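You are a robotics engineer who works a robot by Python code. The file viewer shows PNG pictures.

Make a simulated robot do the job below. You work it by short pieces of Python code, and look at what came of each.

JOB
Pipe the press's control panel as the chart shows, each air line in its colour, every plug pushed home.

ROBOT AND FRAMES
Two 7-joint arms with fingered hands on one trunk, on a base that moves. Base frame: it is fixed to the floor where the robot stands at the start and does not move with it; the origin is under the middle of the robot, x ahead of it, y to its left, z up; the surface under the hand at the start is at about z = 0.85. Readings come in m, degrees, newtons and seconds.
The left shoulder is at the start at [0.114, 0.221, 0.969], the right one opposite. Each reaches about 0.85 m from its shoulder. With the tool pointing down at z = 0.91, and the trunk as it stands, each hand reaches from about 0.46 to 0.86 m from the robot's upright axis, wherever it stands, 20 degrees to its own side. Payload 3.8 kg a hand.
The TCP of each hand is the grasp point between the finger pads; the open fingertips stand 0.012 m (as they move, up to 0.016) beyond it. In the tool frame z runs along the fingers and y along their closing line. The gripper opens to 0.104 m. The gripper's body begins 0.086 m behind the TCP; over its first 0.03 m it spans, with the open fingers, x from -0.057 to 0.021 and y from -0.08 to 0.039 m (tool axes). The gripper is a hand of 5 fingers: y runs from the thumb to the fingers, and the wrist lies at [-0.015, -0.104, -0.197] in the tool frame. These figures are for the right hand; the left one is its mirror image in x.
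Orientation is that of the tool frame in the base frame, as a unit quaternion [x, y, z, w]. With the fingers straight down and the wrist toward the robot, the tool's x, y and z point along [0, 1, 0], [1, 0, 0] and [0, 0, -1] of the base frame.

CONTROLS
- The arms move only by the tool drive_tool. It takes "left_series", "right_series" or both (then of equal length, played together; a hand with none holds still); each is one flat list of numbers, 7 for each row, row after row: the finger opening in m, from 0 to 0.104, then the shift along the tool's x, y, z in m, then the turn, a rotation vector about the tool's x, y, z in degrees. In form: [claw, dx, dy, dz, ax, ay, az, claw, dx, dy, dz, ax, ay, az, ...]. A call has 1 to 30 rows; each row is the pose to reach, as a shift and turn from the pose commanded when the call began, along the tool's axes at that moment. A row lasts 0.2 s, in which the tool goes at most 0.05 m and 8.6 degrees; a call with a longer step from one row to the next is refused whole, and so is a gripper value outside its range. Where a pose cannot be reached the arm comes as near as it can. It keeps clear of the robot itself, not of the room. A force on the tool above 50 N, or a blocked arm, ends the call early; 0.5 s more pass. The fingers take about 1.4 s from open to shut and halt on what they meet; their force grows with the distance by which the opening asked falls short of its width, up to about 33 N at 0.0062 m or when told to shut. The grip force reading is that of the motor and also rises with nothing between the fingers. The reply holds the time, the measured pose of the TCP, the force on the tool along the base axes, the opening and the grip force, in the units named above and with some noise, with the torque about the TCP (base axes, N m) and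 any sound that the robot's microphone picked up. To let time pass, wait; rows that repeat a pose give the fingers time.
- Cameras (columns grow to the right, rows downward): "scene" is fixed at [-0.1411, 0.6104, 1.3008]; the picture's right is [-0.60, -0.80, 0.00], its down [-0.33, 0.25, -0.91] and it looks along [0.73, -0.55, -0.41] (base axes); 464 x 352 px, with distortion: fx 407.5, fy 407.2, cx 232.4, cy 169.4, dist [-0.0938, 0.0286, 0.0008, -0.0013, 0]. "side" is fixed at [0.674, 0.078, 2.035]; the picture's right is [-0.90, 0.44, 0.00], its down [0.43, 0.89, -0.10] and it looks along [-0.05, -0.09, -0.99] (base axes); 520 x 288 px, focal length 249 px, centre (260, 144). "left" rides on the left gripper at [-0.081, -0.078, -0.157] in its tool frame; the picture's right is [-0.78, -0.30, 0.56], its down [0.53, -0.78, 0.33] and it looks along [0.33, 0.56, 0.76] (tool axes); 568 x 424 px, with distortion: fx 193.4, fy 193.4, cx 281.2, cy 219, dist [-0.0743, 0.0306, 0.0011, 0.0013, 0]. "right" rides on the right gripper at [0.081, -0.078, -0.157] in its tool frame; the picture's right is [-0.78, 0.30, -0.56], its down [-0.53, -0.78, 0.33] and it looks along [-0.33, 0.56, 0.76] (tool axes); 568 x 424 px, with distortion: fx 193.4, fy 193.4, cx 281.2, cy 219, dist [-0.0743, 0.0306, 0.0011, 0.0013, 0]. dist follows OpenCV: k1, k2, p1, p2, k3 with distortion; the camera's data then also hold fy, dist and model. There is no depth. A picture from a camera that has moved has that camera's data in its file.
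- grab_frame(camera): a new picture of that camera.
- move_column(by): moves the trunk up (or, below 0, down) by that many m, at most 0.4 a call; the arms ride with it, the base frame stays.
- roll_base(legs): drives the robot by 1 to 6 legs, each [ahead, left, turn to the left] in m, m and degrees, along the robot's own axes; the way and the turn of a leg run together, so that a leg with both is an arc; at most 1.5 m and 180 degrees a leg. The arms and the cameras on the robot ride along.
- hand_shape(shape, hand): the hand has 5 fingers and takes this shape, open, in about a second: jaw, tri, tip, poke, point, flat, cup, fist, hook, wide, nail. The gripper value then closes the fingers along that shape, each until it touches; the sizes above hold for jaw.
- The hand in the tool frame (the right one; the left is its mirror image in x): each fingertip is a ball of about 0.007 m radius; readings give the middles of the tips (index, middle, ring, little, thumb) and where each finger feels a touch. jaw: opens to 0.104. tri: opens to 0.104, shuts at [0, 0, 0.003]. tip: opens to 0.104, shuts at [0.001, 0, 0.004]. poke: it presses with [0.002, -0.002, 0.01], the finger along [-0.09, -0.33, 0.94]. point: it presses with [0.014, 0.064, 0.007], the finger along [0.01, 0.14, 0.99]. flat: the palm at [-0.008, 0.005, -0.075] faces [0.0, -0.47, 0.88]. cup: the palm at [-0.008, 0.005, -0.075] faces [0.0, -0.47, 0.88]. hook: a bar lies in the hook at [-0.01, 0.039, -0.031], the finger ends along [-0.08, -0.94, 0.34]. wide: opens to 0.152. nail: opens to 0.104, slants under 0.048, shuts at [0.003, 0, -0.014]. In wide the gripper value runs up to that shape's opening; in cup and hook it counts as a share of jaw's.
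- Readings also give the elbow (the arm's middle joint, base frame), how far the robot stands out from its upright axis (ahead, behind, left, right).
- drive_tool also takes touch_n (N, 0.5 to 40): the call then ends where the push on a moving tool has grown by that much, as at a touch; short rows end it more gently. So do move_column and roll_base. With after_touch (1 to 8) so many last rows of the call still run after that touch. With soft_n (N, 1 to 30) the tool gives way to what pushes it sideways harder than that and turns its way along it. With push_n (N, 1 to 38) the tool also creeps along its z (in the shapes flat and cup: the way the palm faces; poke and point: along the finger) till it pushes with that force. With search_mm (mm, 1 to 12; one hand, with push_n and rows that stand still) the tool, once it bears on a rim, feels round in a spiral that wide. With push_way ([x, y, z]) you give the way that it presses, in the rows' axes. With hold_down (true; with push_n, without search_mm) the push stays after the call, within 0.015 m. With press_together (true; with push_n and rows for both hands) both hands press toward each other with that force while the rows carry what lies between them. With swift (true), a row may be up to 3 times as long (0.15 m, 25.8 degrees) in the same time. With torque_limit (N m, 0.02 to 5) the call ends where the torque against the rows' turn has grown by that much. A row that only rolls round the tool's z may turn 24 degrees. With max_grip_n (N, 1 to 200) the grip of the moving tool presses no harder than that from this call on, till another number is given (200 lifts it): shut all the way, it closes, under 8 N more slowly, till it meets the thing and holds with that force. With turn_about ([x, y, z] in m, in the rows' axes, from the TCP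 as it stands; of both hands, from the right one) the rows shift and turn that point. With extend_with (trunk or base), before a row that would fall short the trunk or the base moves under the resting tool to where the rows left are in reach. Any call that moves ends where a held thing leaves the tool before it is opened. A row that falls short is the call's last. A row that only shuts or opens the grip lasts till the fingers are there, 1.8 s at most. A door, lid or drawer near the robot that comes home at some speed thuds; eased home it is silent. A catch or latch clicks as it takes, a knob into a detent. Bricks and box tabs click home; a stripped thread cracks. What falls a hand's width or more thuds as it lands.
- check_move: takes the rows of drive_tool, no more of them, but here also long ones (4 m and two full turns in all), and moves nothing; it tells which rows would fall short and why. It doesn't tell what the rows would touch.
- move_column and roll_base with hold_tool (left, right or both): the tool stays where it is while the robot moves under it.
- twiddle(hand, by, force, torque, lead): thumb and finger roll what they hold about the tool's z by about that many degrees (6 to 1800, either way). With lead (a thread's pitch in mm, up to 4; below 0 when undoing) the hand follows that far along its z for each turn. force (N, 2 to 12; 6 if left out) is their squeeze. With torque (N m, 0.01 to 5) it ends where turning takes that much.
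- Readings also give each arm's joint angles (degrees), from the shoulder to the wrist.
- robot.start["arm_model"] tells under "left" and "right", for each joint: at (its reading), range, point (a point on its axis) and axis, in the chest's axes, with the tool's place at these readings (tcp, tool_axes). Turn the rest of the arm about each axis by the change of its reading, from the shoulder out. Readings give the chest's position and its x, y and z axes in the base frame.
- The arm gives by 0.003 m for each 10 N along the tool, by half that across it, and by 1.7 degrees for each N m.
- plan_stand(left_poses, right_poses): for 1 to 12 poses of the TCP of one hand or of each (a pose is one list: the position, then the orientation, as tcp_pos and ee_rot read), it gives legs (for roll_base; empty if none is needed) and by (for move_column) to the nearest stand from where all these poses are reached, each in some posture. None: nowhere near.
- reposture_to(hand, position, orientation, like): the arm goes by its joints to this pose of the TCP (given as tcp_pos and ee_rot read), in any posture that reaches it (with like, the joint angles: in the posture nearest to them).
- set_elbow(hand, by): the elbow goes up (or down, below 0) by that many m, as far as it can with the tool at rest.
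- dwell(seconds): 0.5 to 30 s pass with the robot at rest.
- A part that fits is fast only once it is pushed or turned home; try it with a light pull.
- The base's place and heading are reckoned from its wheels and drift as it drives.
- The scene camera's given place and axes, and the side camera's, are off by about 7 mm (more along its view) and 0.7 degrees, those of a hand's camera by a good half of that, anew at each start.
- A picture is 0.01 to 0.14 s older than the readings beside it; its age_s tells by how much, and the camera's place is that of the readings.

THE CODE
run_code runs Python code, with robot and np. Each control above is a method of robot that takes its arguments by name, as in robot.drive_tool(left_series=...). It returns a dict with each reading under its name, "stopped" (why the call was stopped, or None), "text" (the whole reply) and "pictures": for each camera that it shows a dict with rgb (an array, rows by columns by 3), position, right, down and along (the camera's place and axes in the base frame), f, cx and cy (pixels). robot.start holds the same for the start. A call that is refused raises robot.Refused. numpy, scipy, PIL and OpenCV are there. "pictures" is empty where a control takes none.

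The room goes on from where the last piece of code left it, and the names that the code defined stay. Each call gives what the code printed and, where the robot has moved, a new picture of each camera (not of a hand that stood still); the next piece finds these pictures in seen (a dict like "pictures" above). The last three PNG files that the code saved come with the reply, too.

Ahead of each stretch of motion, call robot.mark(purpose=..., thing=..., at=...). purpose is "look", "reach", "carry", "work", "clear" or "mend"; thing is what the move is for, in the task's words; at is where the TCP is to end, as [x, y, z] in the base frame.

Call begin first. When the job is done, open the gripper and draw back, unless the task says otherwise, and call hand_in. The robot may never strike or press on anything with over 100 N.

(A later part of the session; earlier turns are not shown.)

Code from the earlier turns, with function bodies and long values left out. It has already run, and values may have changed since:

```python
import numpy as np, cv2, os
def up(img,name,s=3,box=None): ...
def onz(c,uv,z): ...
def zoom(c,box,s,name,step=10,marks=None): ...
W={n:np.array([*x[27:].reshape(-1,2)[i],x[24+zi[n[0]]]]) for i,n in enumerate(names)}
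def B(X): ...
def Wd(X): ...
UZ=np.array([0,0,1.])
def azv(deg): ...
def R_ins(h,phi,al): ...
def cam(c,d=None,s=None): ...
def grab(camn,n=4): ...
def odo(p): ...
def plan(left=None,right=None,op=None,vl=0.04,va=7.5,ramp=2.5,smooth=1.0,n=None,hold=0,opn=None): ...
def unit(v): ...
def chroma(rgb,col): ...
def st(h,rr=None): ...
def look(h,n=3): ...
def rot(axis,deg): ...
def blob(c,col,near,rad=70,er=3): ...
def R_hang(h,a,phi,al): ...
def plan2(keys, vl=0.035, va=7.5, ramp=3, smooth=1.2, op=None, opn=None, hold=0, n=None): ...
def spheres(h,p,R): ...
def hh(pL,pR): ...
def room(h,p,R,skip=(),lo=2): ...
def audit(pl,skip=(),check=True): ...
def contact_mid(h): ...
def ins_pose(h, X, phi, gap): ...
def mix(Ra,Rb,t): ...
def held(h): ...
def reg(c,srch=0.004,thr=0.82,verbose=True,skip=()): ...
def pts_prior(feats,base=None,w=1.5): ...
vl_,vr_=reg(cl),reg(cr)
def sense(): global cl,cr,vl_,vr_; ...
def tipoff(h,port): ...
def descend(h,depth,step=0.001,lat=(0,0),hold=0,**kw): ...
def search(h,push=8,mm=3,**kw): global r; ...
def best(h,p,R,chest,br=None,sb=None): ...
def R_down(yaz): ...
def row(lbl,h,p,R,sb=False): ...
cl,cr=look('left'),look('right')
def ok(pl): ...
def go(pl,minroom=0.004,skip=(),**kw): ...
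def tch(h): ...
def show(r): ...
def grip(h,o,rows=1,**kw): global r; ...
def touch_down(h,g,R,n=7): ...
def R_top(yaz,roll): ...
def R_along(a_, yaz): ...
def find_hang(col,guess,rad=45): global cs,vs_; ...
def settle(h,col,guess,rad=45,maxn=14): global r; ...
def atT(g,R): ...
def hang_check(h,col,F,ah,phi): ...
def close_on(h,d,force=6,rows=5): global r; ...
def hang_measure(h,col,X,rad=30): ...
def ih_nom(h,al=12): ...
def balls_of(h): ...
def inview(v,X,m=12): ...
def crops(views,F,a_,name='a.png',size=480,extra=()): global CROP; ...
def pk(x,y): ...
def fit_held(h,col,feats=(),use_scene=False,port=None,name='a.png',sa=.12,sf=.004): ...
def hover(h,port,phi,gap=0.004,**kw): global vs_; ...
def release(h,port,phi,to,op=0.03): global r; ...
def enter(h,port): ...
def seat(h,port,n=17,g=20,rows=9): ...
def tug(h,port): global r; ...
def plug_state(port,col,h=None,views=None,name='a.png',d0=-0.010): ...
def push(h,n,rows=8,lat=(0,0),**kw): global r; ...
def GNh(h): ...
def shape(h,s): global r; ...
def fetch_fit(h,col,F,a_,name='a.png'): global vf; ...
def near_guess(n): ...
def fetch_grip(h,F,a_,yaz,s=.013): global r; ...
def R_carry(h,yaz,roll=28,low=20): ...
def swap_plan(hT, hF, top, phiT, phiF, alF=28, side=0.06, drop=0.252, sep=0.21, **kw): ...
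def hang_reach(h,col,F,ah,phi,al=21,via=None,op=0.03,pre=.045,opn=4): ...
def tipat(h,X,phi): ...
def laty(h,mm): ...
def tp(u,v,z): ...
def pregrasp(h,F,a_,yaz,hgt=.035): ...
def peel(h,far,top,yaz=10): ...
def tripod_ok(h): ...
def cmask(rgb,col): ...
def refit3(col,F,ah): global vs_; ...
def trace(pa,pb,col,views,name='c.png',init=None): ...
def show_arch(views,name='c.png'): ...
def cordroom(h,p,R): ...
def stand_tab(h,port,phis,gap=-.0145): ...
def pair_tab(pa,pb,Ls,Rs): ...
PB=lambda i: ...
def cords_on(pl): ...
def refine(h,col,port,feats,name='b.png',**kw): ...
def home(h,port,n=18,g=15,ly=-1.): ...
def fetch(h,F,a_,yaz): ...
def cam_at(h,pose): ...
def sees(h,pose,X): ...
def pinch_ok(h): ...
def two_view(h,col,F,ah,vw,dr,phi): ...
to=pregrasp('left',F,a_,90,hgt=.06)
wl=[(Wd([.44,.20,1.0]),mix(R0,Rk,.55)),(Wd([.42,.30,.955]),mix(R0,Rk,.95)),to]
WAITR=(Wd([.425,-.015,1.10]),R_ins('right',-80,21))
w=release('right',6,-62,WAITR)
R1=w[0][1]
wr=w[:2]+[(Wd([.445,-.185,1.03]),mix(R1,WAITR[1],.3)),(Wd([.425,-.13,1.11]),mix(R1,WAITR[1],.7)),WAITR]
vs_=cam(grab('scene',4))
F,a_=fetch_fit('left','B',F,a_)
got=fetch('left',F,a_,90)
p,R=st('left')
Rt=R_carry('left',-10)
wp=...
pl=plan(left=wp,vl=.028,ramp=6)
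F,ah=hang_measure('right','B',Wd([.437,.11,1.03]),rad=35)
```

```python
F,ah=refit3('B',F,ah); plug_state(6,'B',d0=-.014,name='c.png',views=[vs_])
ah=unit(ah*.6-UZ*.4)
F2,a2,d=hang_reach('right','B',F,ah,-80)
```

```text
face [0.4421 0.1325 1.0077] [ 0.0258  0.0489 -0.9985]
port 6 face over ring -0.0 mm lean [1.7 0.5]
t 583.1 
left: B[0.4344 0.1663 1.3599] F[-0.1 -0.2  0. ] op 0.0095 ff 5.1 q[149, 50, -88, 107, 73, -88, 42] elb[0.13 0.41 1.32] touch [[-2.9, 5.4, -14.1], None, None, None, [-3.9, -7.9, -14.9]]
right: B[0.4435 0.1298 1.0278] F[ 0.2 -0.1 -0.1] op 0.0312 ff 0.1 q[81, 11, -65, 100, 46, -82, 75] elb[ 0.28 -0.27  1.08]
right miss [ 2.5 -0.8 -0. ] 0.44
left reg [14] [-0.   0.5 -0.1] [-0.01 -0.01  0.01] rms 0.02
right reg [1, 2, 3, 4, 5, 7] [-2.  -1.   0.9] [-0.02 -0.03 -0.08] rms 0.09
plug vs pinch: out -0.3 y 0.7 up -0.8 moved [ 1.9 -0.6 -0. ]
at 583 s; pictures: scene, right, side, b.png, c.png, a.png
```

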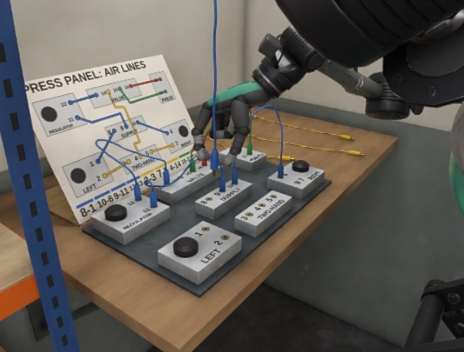

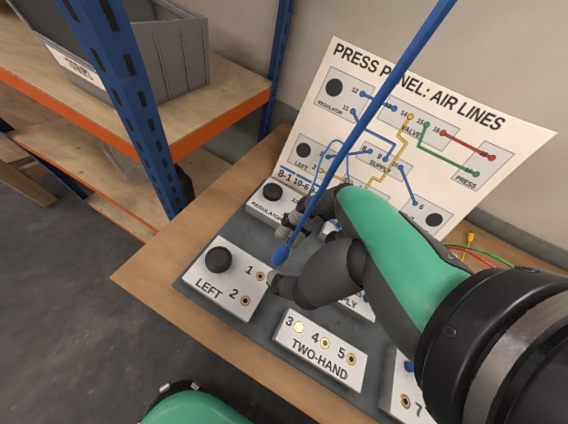

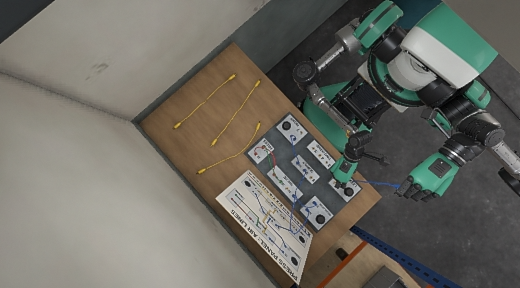

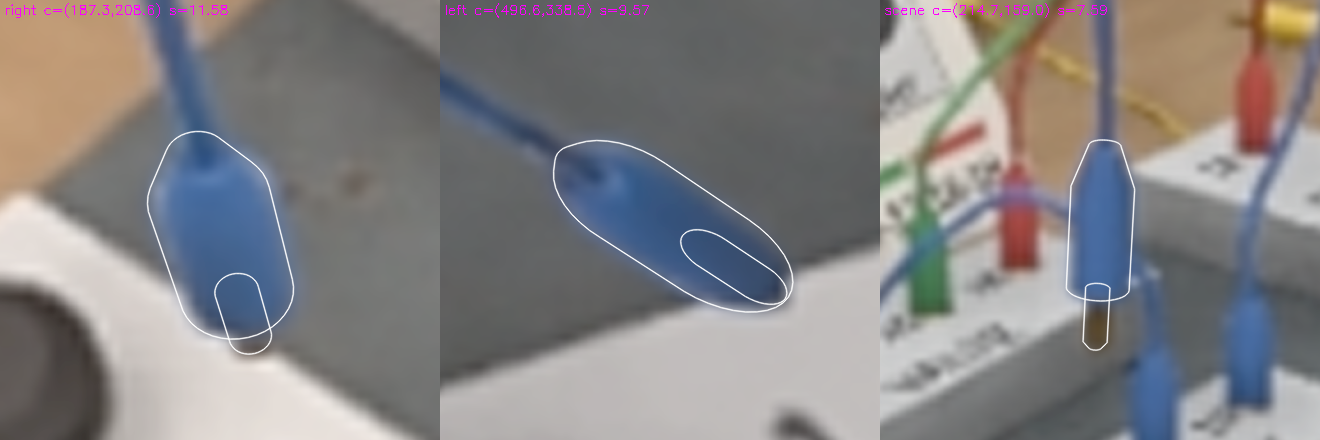

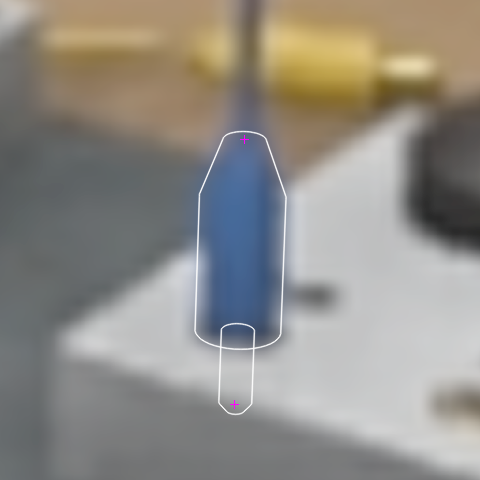

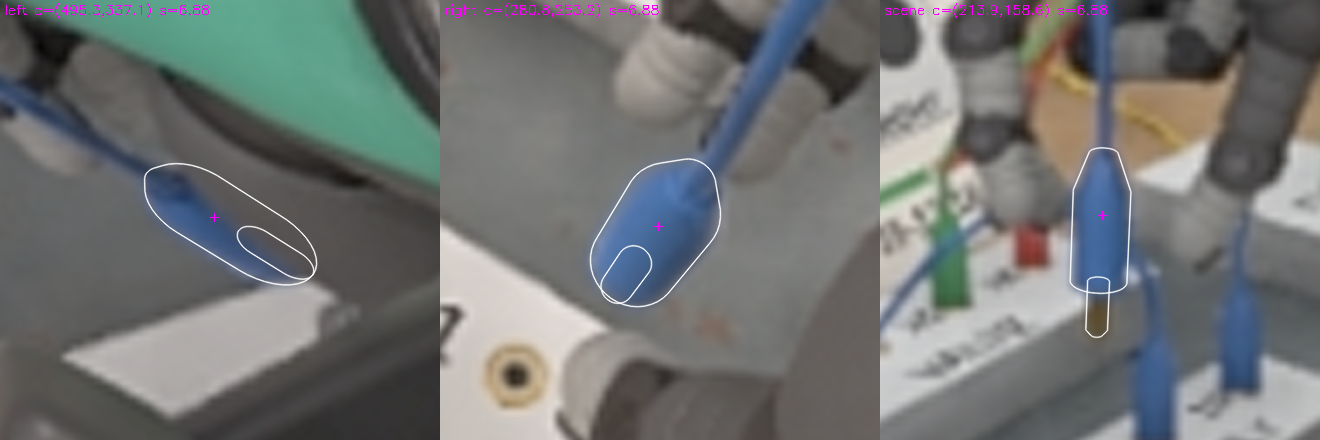

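```python
close_on('right',d,rows=6)
ih_nom('right'); sense(); vs_=cam(grab('scene',4)); fit_held('right','B',use_scene=True)
pl,e=swap_plan('right','left',[.44,.06,1.31],-80,80,side=.055,drop=.258); audit(pl); cords_on(pl)
```

```text
t 585.5 
left: B[0.4347 0.1664 1.3597] F[ 0.1 -0.4 -0.6] op 0.0095 ff 5.2 q[149, 50, -88, 107, 73, -88, 42] elb[0.13 0.41 1.32] touch [[-3.2, 6.3, -13.7], None, None, None, [-3.3, -7.5, -14.9]]
right: B[0.4421 0.1298 1.0288] F[ 0.9 -0.9  0. ] op 0.0073 ff 6.4 q[81, 11, -65, 100, 46, -82, 75] elb[ 0.28 -0.27  1.08] touch [[6.1, 2.5, 3.5], [-4.7, 5.4, 5.2], None, None, [-0.5, -7.0, 2.7]]
tips [[8.9, 7.0, 4.2], [-9.0, 8.5, 3.8], [0.1, -12.9, 2.1]]
left reg [14] [ 0.   0.6 -0.1] [-0.01 -0.02  0.02] rms 0.02
right reg [1, 2, 3, 4, 5, 7] [-2.  -0.9  0.9] [-0.02 -0.03 -0.09] rms 0.08
right grip pt [-0.5 -2.1  4.1] dir in tool [-0.288 -0.061  0.956] world [-0.06   0.085 -0.995] tip-port  []
right {'wall': 451, 'rack': 237, 'bench': 179, 'blocks': 145, 'chart': 279, 'knob': 142, 'plugs': 146}
left {'wall': 461, 'rack': 110, 'bench': 186, 'blocks': 152, 'chart': 290, 'knob': 146, 'plugs': 160}
hands [119, 86, 88, 91, 106, 126, 97, 101]
right [40, 39, 39, 41, 37, 34]
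left [23, 28, 31, 27, 22, 22]
rows 16 ['every row is in reach']
right cords [121, 136, 168, 200, 238, 278, 318, 348]
left cords [423, 397, 360, 319, 275, 230, 180, 148]
at 586 s; pictures: scene, right, side, a.png
```

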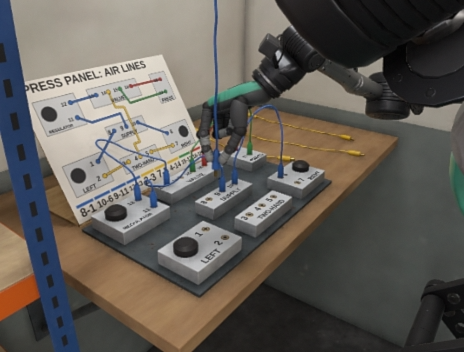

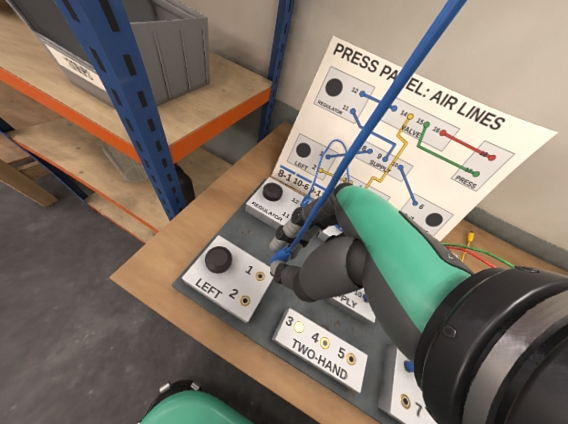

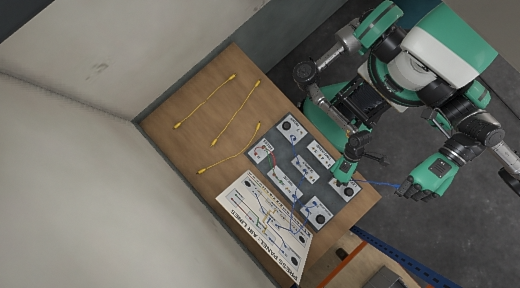

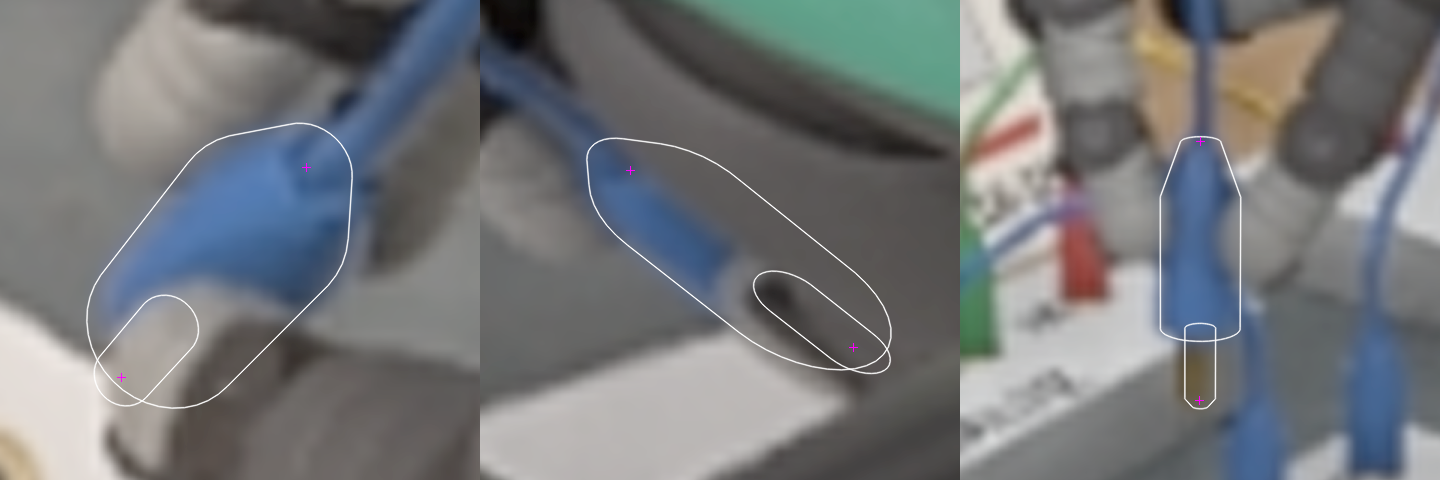

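```python
robot.mark(purpose='carry',thing='blue air line for 8-1',at=odo(e)); go(pl)
sense(); zoom(cr,(240,200,330,290),7,'c.png')
if tripod_ok('right'):
    robot.mark(purpose='reach',thing='second plug of the blue air line',at=odo(Wd([.445,.095,1.04])))
    shape('left','tri')
    F,ah=hang_measure('left','B',Wd([.445,.098,1.04]),rad=28); up(cl['rgb'],'a.png',2)
```

```text
t 589.3 
left: B[0.4275 0.1127 1.0371] F[ 0.1 -0.3 -0.8] op 0.0079 ff 4.8 q[116, 71, -100, 122, 91, -49, 53] elb[0.12 0.47 1.18] touch [[-1.7, 4.9, -11.5], None, None, None, [-3.1, -8.9, -13.5]]
right: B[0.436  0.0591 1.3085] F[-0.4  0.  -0.6] op 0.0073 ff 6.1 q[118, 12, -56, 77, 79, -95, 63] elb[ 0.27 -0.28  1.27] touch [[5.9, 4.4, 1.9], [-4.5, 4.8, 4.7], None, None, [-0.7, -7.6, 2.5]]
right miss [-4.  -0.9 -1.5] 0.43
left miss [-2.7  3.  -0.8] 0.68
left reg [2, 3, 4, 5, 7] [ 0.3 -0.8 -0.5] [ 0.   -0.02 -0.04] rms 0.08
right reg [4, 5] [-1.1 -1.6  0. ] [-0.07  0.01 -0.01] rms 0.03
settled after 3 [281.5 235.5] t 592.8
left reg [3, 4, 5, 7] [ 0.3 -0.9 -0.7] [ 0.   -0.02 -0.04] rms 0.09
right reg [4, 5] [-1.2 -1.6  0. ] [-0.07  0.01 -0.01] rms 0.05
blob [0.4433 0.099  1.0378] score 2.5
face [0.4432 0.1008 1.0247] [ 0.0559  0.1364 -0.9891]
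at 593 s; pictures: scene, right, left, side, c.png, b.png, a.png
```

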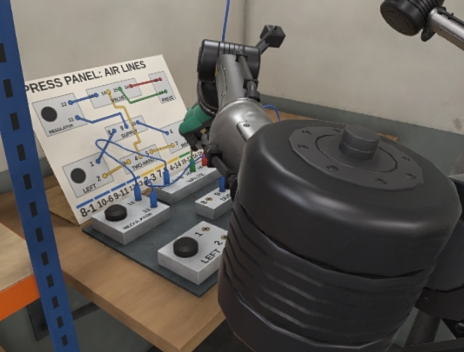

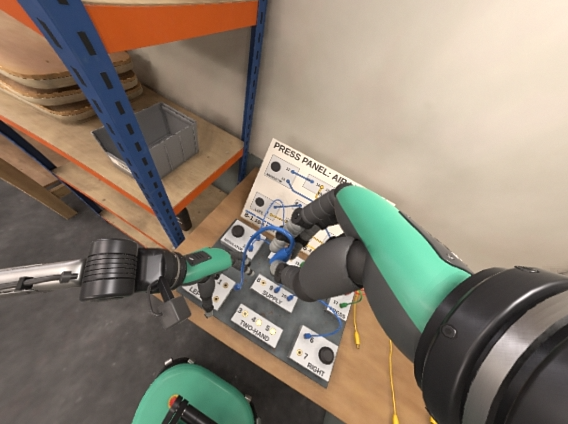

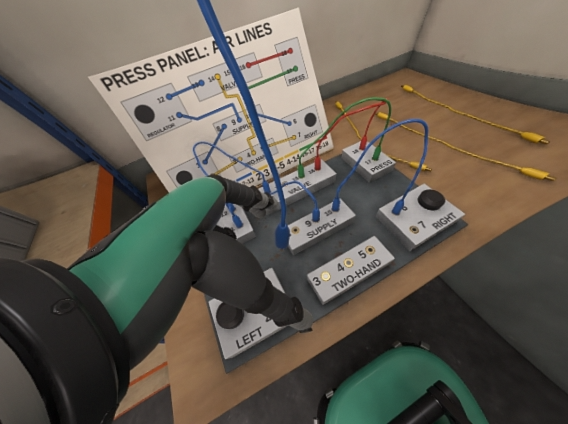

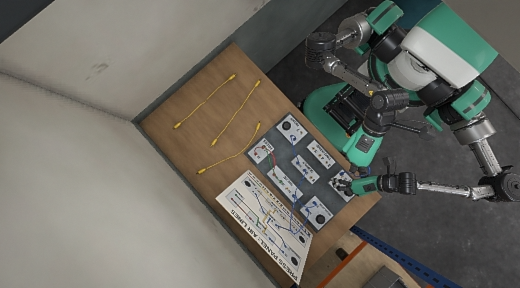

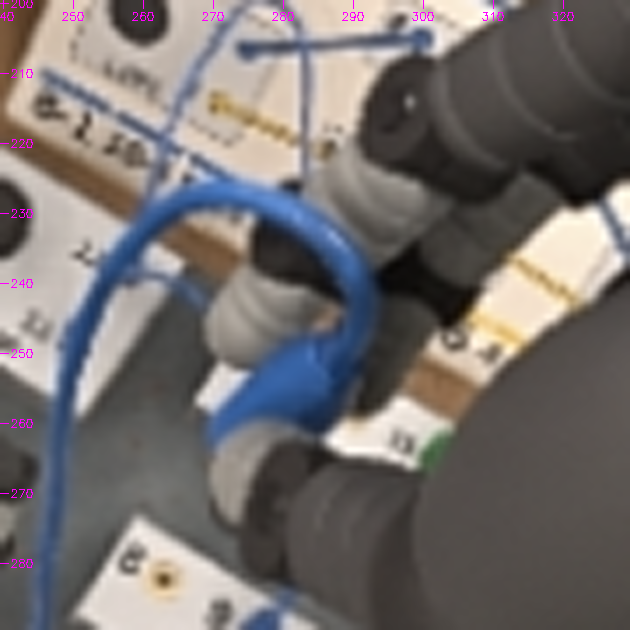

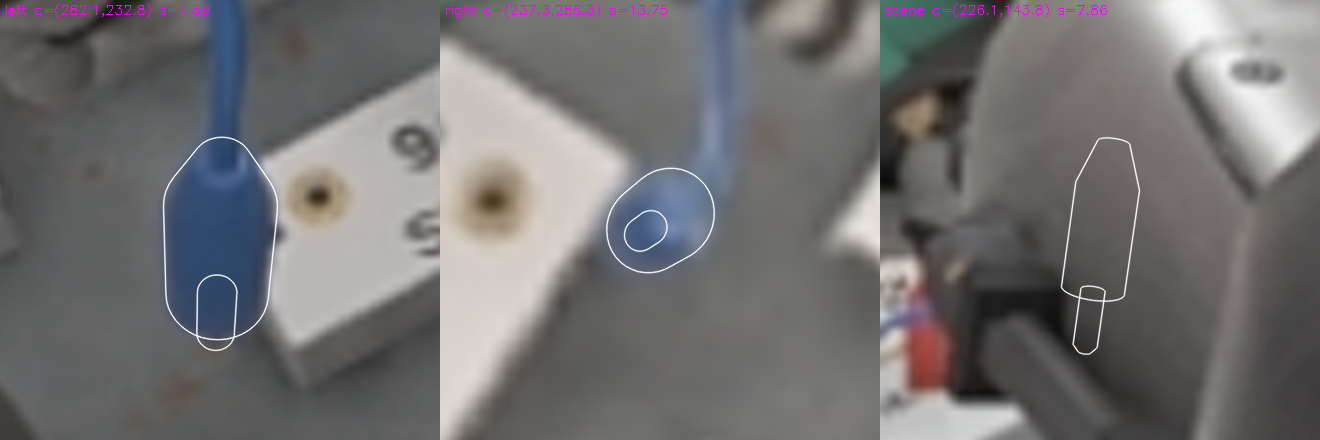

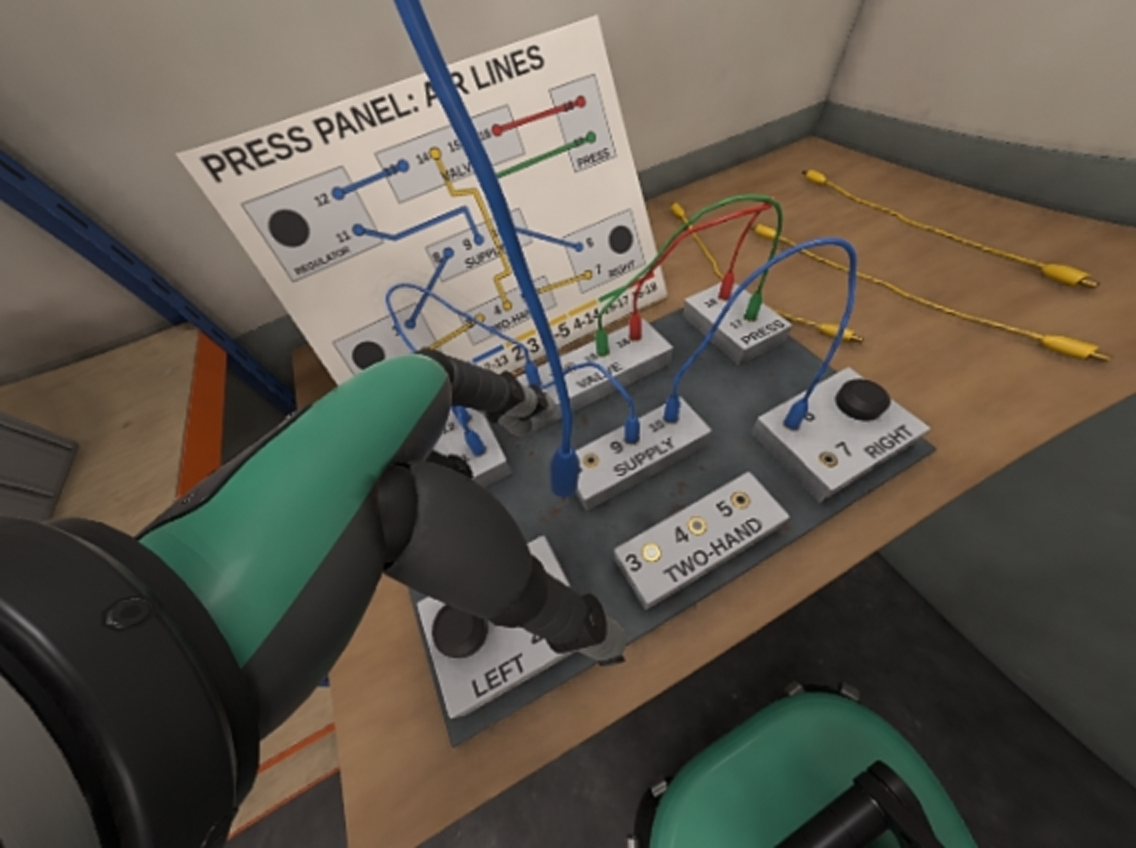

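```python
ARV=[vl_,vr_,cam(grab('side',4))]
ah=unit(ah*.6-UZ*.4); F=F+unit(vl_['position']-F)*.001
F2,a2,d=hang_reach('left','B',F,ah,78,pre=.008,opn=5)
```

```text
t 594.4 
left: B[0.4435 0.0999 1.046 ] F[ 0.6  0.5 -0.2] op 0.031 ff 0.1 q[118, 63, -99, 120, 84, -57, 55] elb[0.14 0.45 1.2 ]
right: B[0.438  0.058  1.3079] F[-0.1 -0.5 -0.3] op 0.0072 ff 6.1 q[118, 12, -56, 77, 79, -95, 63] elb[ 0.27 -0.28  1.27] touch [[5.1, 4.4, 3.5], [-4.4, 4.8, 4.5], None, None, [-0.4, -7.2, 2.8]]
left miss [ 2.2 -0.7  0.1] 0.33
left reg [2, 3, 4, 5, 7, 8] [ 0.5 -1.2  0.8] [ 0.01 -0.01 -0.06] rms 0.06
right reg [4, 5] [-1.2 -1.5  0. ] [-0.07  0.01 -0.01] rms 0.06
plug vs pinch: out 1.0 y -1.2 up 0.1 moved [-0.   0.2 -0. ]
at 594 s; pictures: scene, left, side, a.png
```

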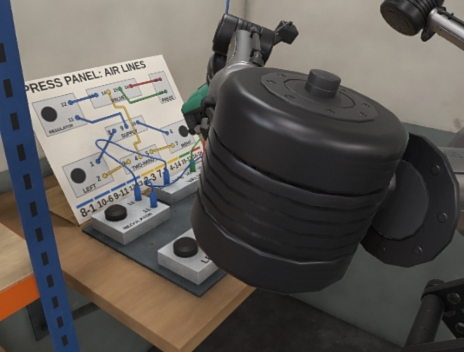

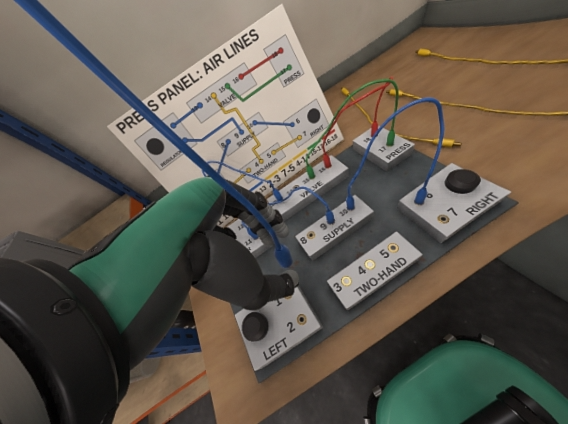

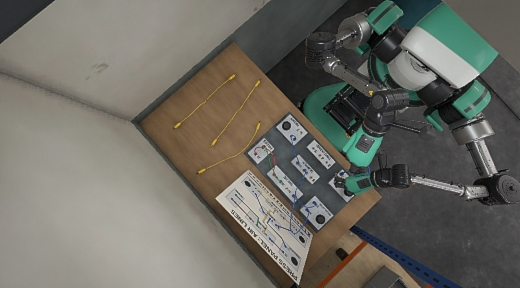

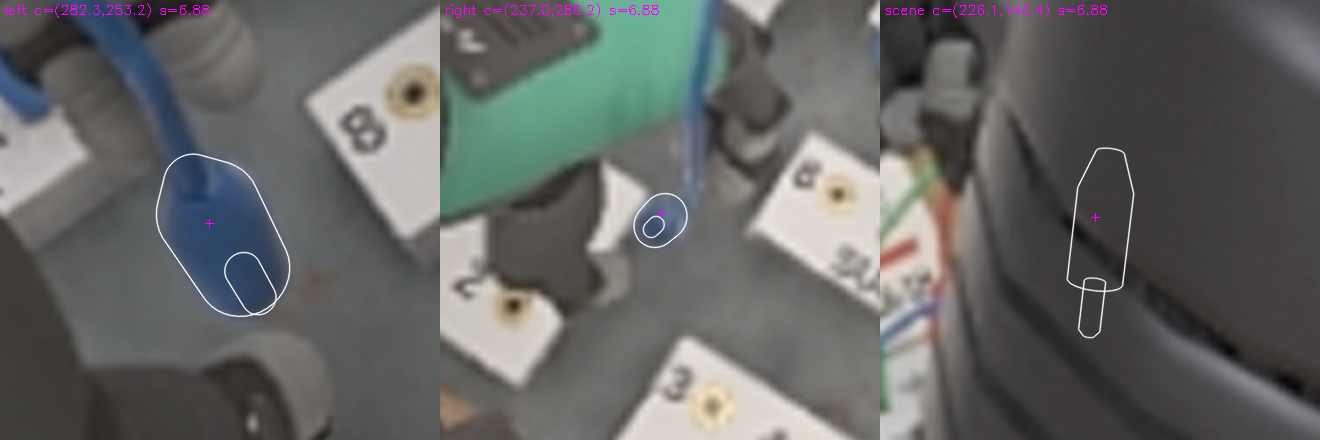

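```python
close_on('left',d*1.02,rows=6)
ih_nom('left',12); sense(); vs_=cam(grab('scene',4)); fit_held('left','B',name='b.png')
ih_nom('right',13)
trace(10,6,'B',[ARV[0],ARV[2],vl_]); show_arch([ARV[0],ARV[2],vl_])
stand_tab('right',8,(-30,-45,-60,-75,-90,-120,-150)); stand_tab('left',1,(45,60,75,90,105)); pair_tab(1,8,(45,60,75,90),(-45,-55,-65,-90))
```

```text
t 597.5 
left: B[0.4422 0.1009 1.046 ] F[-0.8  0.1 -0.5] op 0.0052 ff 6.2 q[118, 63, -99, 120, 84, -57, 55] elb[0.14 0.45 1.2 ] touch [[-5.2, 2.0, 3.3], [5.2, 4.0, 5.1], None, None, [1.1, -8.7, 3.4]]
right: B[0.438  0.058  1.3079] F[ 0.1  0.4 -0.2] op 0.0066 ff 6.0 q[118, 12, -56, 77, 79, -95, 63] elb[ 0.27 -0.28  1.27] touch [[6.2, 4.0, 1.8], [-5.4, 4.8, 5.1], None, None, [-0.3, -6.9, 2.4]]
tips [[-9.5, 5.2, 4.1], [9.0, 9.2, 3.9], [0.3, -14.3, 3.6]]
left reg [1, 2, 3, 4, 5, 7, 8] [-0.2 -1.5  0.9] [-0.   -0.01 -0.1 ] rms 0.08
right reg [4, 5] [-1.2 -1.6 -0. ] [-0.07  0.01 -0.01] rms 0.06
left grip pt [2.  1.5 3.7] dir in tool [ 0.27  -0.017  0.963] world [ 0.   -0.01 -1.  ] tip-port  []
10 6 cost 7.0 [[0.521, -0.038, 0.92], [0.522, -0.054, 0.97], [0.517, -0.079, 1.016], [0.503, -0.116, 1.048], [0.48, -0.148, 1.022], [0.464, -0.139, 0.972], [0.456, -0.128, 0.92]]
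right 8 -30 {'blocks': 22, 'plugs': 7} cord -1 joint 40 [ 92.  17. -91.  66. 108. -51. -15.]
right 8 -45 {'blocks': 22, 'plugs': 12} cord -4 joint 44 [ 92.  21. -91.  77.  91. -47.  13.]
right 8 -60 {'blocks': 22, 'plugs': 17} cord -10 joint 46 [ 91.  23. -91.  84.  72. -49.  41.]
right 8 -75 {'blocks': 22, 'plugs': 13} cord -12 joint 45 [ 90.  22. -90.  89.  57. -56.  65.]
right 8 -90 {'blocks': 22, 'plugs': 9} cord -7 joint 42 [ 89.  19. -89.  90.  48. -67.  83.]
right 8 -120 {'blocks': 22, 'plugs': 4} cord -5 joint 31 [ 96.   9. -97.  85.  50. -84. 116.]
right 8 -150 {'blocks': 22, 'plugs': 3} cord -1 joint 17 [ 101.   -6. -104.   67.   64.  -96.  138.]
left 1 45 {'blocks': 21, 'knob': 21} cord 74 joint 42 [ 62.  59. -56. 102.  94. -60.  -8.]
left 1 60 {'blocks': 21, 'knob': 26} cord 82 joint 34 [ 55.  61. -50. 110.  79. -57.  14.]
left 1 75 {'blocks': 21, 'knob': 31} cord 88 joint 27 [ 58.  64. -56. 117.  64. -55.  40.]
left 1 90 {'blocks': 21, 'knob': 29} cord 91 joint 22 [ 67.  65. -67. 122.  51. -59.  66.]
left 1 105 {'blocks': 21, 'knob': 25} cord 94 joint 19 [ 78.  63. -80. 125.  43. -68.  89.]
45 [63, 68, 68, 57]
60 [65, 70, 71, 46]
75 [69, 64, 50, 33]
90 [56, 40, 27, 19]
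at 598 s; pictures: scene, left, side, b.png, c.png
```

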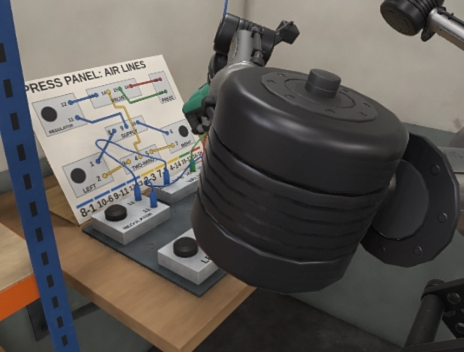

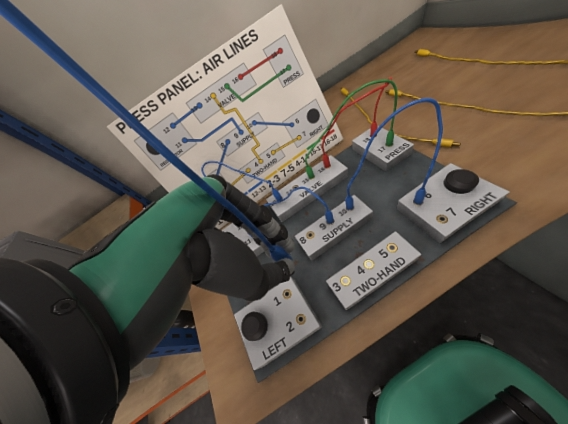

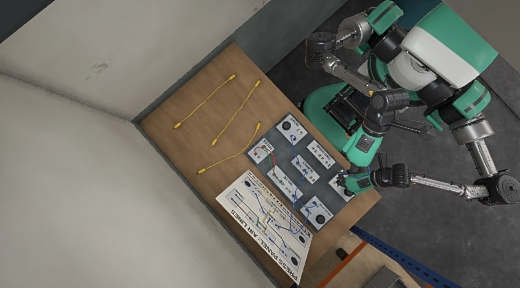

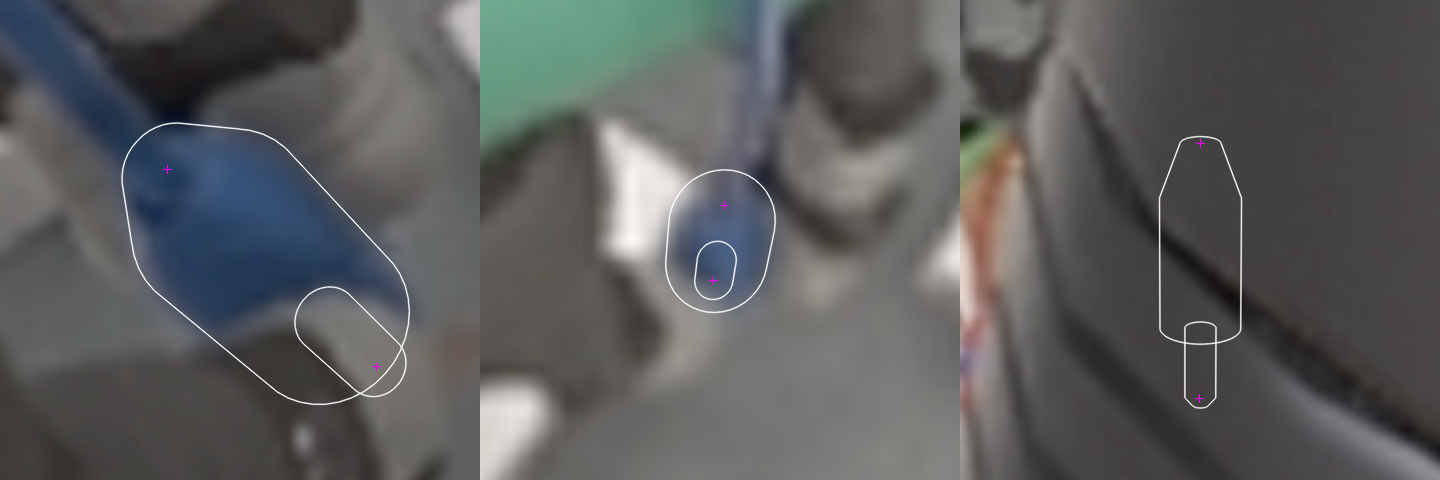

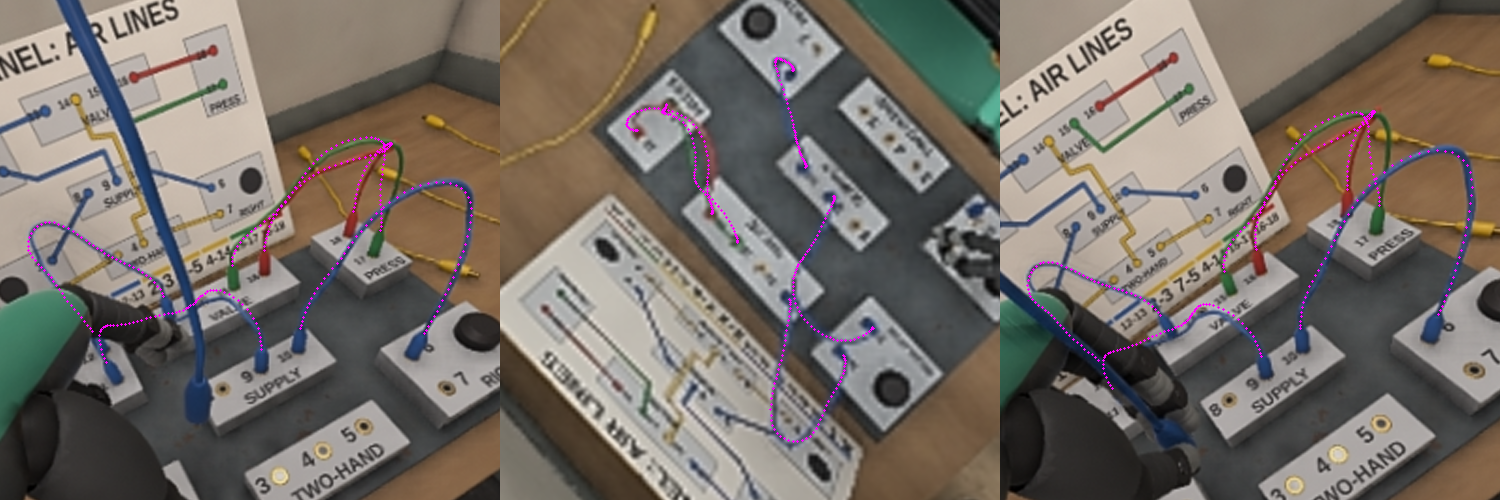

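```python
keys=[{'right':tipat('right',[.475,.0,1.19],-70),'left':tipat('left',[.448,.15,1.0],72)},
      {'right':tipat('right',PB(8)+[-.006,-.005,.14],-56),'left':tipat('left',PB(1)+[-.003,.015,.07],64)},
      {'right':tipat('right',PB(8)+[0,0,.045],-52),'left':tipat('left',PB(1)+[0,0,.022],62)}]
pl=plan2(keys,vl=.03,ramp=4,hold=1); audit(pl,check=False); cords_on(pl)
print(sees('right',keys[-1]['right'],W['p1']),sees('left',keys[-1]['left'],W['p8']), hh(ins_pose('left',W['p1'],62,-.0145),keys[-1]['right']))
robot.mark(purpose='carry',thing='blue air line to ports 1 and 8',at=odo(keys[-1]['left'][0]))
go(pl,max_grip_n=9)
sense(); vs_=cam(grab('scene',4)); fit_held('left','B',port=1); fit_held('right','B',port=8,name='b.png')
```

```text
right {'wall': 359, 'rack': 292, 'bench': 116, 'blocks': 81, 'chart': 172, 'knob': 157, 'plugs': 46}
left {'wall': 429, 'rack': 117, 'bench': 92, 'blocks': 58, 'chart': 221, 'knob': 50, 'plugs': 93}
hands [81, 90, 126, 142, 115, 95, 81, 70, 68]
span [264, 252, 238, 217, 184, 154, 130, 116, 113]
right [36, 41, 49, 47, 46, 45]
left [24, 26, 28, 30, 31, 32]
right cords [298, 274, 221, 174, 140, 111, 63, 34, 24]
left cords [138, 144, 155, 153, 141, 129, 111, 96, 93]
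(array([182., 230.]), 'el 66 az -102 dist 0.27') (array([304., 192.]), 'el 51 az 149 dist 0.28') 0.071773677606975
t 601.3 
left: B[0.4532 0.1409 0.9432] F[ 0.2 -0.3  0.2] op 0.0035 ff 5.8 q[106, 67, -104, 112, 94, -43, 20] elb[0.14 0.46 1.17] touch [[-5.1, 3.8, 0.9], [6.0, 6.1, 4.6], None, None, [0.9, -7.5, 3.2]]
right: B[0.5211 0.0495 0.9659] F[-0.2  0.4 -0.2] op 0.0065 ff 9.1 q[82, 20, -68, 82, 71, -65, 24] elb[ 0.28 -0.31  1.09] touch [[5.0, 3.7, 3.3], [-4.9, 6.1, 4.5], None, None, [0.0, -6.4, 2.6]]
right miss [ 0.3  0.  -0.9] 0.26
left miss [-1.3 -1.7 -0.4] 0.29
left reg [2, 3, 4, 5, 7, 8] [-0.3 -2.4 -0. ] [-0.01 -0.02 -0.05] rms 0.07
right reg [1, 2, 3, 4, 5, 8] [-1.3  0.7 -0.5] [-0.01  0.    0.05] rms 0.09
left grip pt [1.1 1.2 3.7] dir in tool [ 0.225 -0.016  0.974] world [-0.019 -0.037 -0.999] tip-port [-1.7 -2.  22.5] []
right grip pt [-0.6 -0.6  3.2] dir in tool [-0.242 -0.041  0.969] world [-0.024 -0.039 -0.999] tip-port [-3.2 -2.7 44.9] []
at 602 s; pictures: scene, right, left, side, a.png, b.png
```

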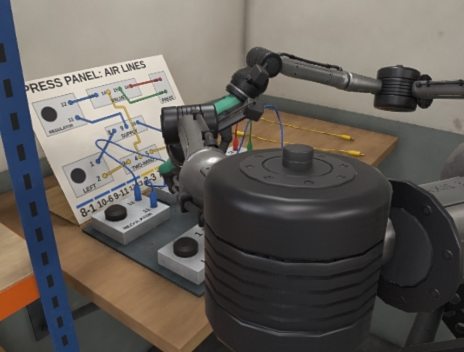

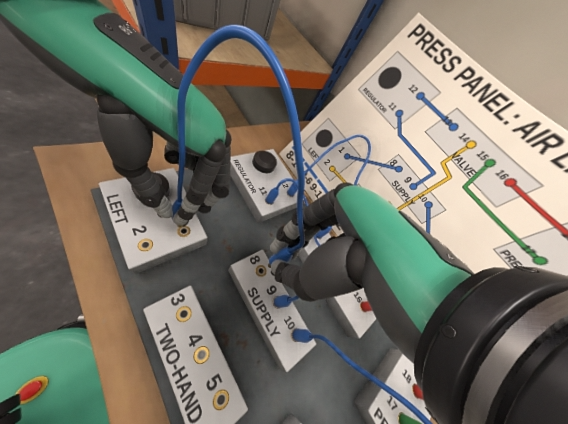

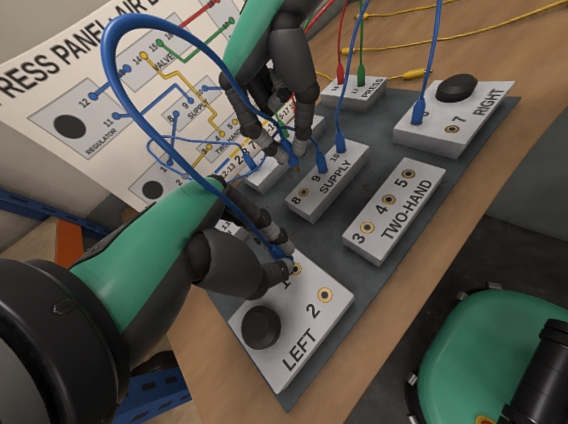

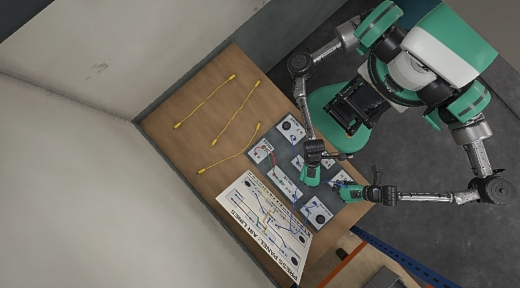

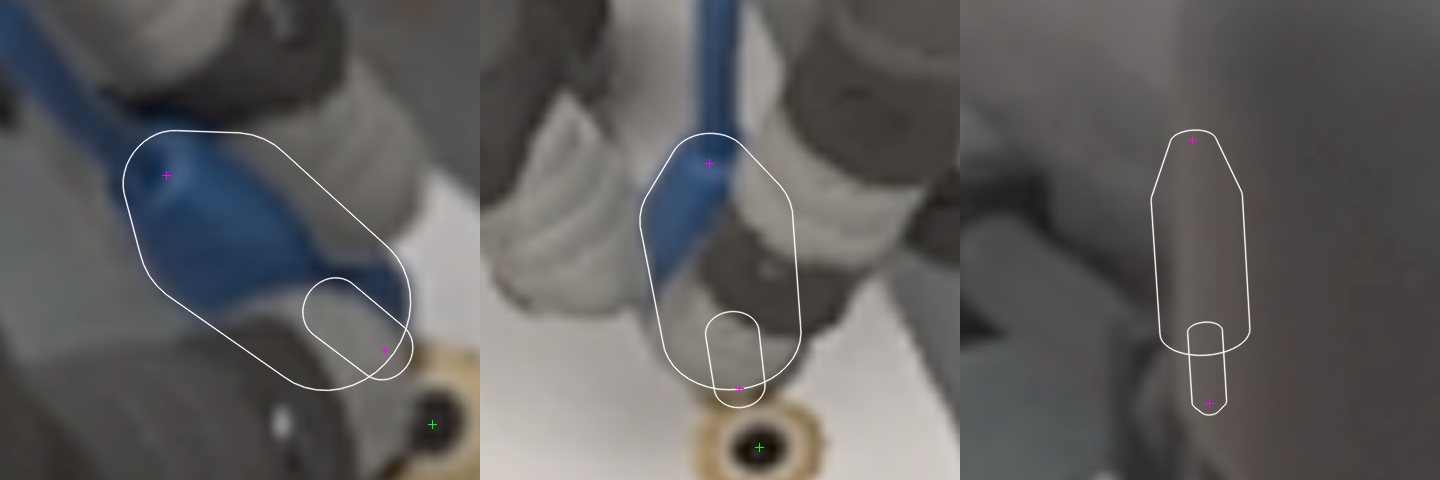

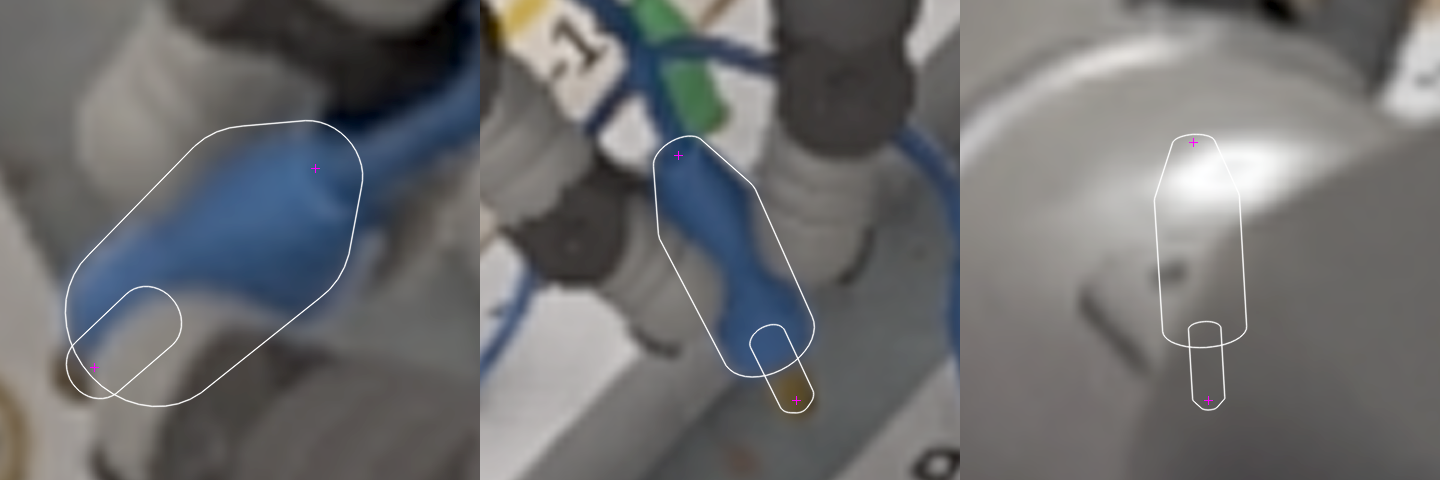

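```python
refine('right','B',8,[(-.034,340,174),(-.034,678,152),(.0135,796,398),(.0135,84,372)])
hover('right',8,-52)
fit_held('right','B',port=8,sa=.02,sf=.002)
```

```text
right grip pt [-1.6 -0.3  3.4] dir in tool [-0.201 -0.058  0.978] world [-0.063 -0.018 -0.998] tip-port [-3.6 -2.6 44.6] [[-0.2, -0.1], [-0.2, -0.3], [0.4, 0.6], [0.4, -0.1]]
right room {'plugs': 23}
t 603.2 
left: B[0.454  0.1424 0.9441] F[-0.1  1.2  0.3] op 0.0054 ff 6.8 q[106, 67, -104, 112, 94, -43, 20] elb[0.14 0.46 1.17] touch [[-5.1, 2.9, 2.1], [7.0, 5.0, 3.8], None, None, [1.1, -6.5, 2.8]]
right: B[0.5191 0.0543 0.9256] F[-0.1  0.3  1.1] op 0.006 ff 9.2 q[79, 22, -71, 84, 66, -58, 26] elb[ 0.27 -0.32  1.07] touch [[5.0, 4.6, 3.1], [-4.9, 6.5, 4.1], None, None, [0.4, -6.0, 3.2]]
left reg [2, 3, 4, 5, 7] [-0.2 -2.4  0. ] [-0.01 -0.03 -0.05] rms 0.08
right reg [1, 2, 3, 4] [-1.3 -0.  -0.4] [ 0.01 -0.03 -0.02] rms 0.1
tip-port [-0.3  0.1  5.5]
right grip pt [-1.3 -0.3  4. ] dir in tool [-0.201 -0.059  0.978] world [ 0.001  0.003 -1.   ] tip-port [-0.5  0.5  5. ] []
at 603 s; pictures: scene, right, side, b.png, a.png
```

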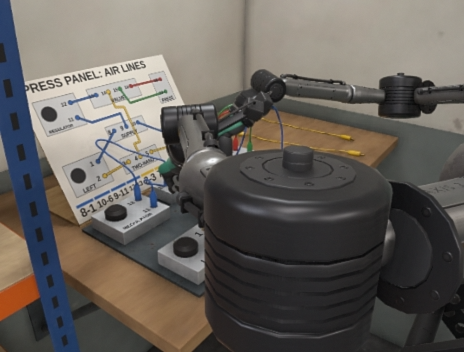

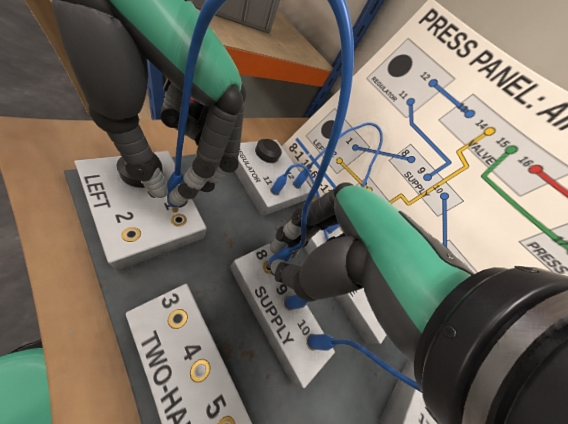

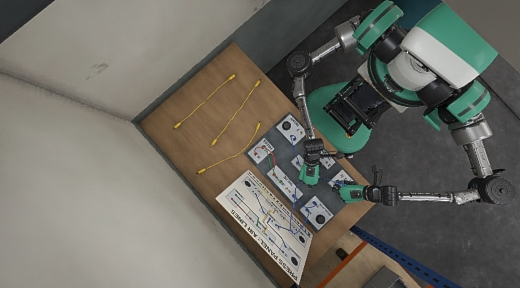

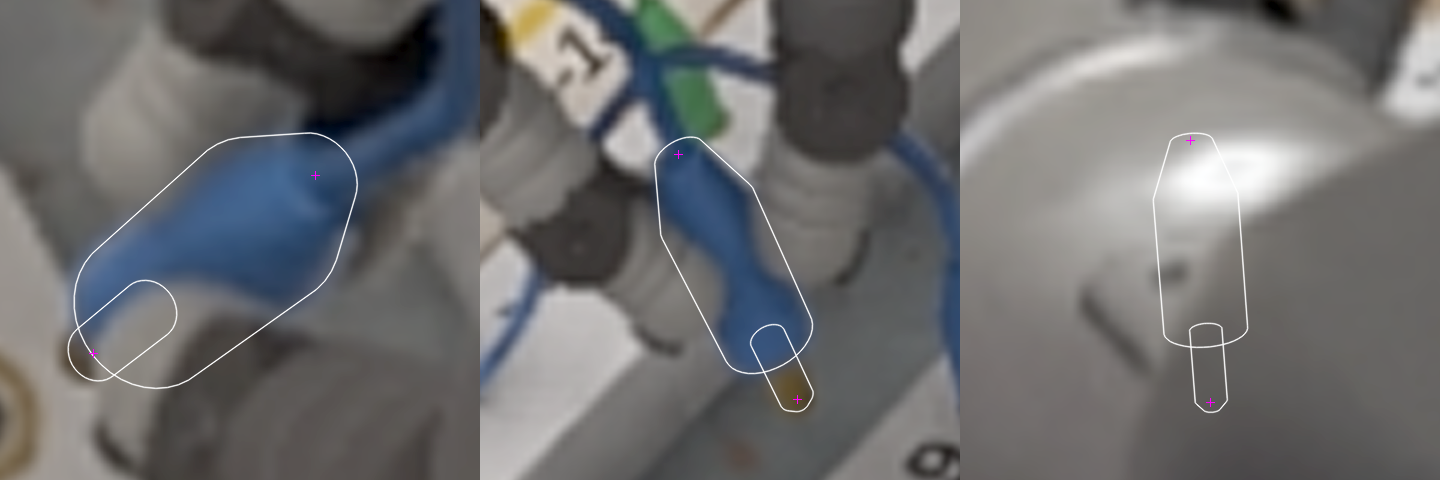

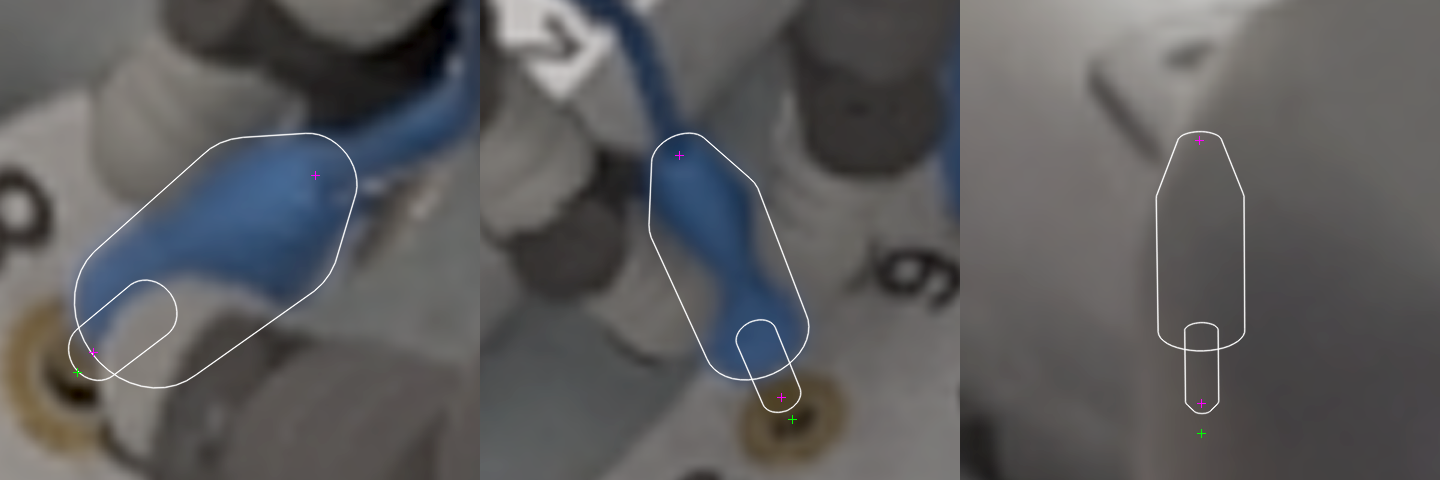

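```python
done=home('right',8); print(done)
if done:
    to=(Wd([.425,.005,.98]),R_ins('right',-72,15))
    w=release('right',8,-52,to); p,R=st('right')
    w=[(p+UZ*.015+azv(-52)*.004,R),(p+UZ*.05+azv(-80)*.015,R),(Wd([.485,.012,.99]),mix(R,to[1],.5)),to]
    pl=plan(right=w,vl=.022,smooth=.7,hold=1); cords_on(pl); print(sees('right',to,W['p1']))
    go(pl,skip=(8,),minroom=0)
    sense(); vs_=cam(grab('scene',4)); plug_state(8,'B',d0=-.014,name='b.png',views=[vl_]); fit_held('left','B',port=1,sa=.05,sf=.002)
```

```text
entered [1.7 1.4 0.6] [ 0.5 -0.9  1.7] stopped 0.0061 [[6.0, 3.3, 3.2], [-5.5, 6.1, 3.8], None, None, [0.2, -5.9, 3.3]]
False
at 606 s; pictures: scene, right, side
```

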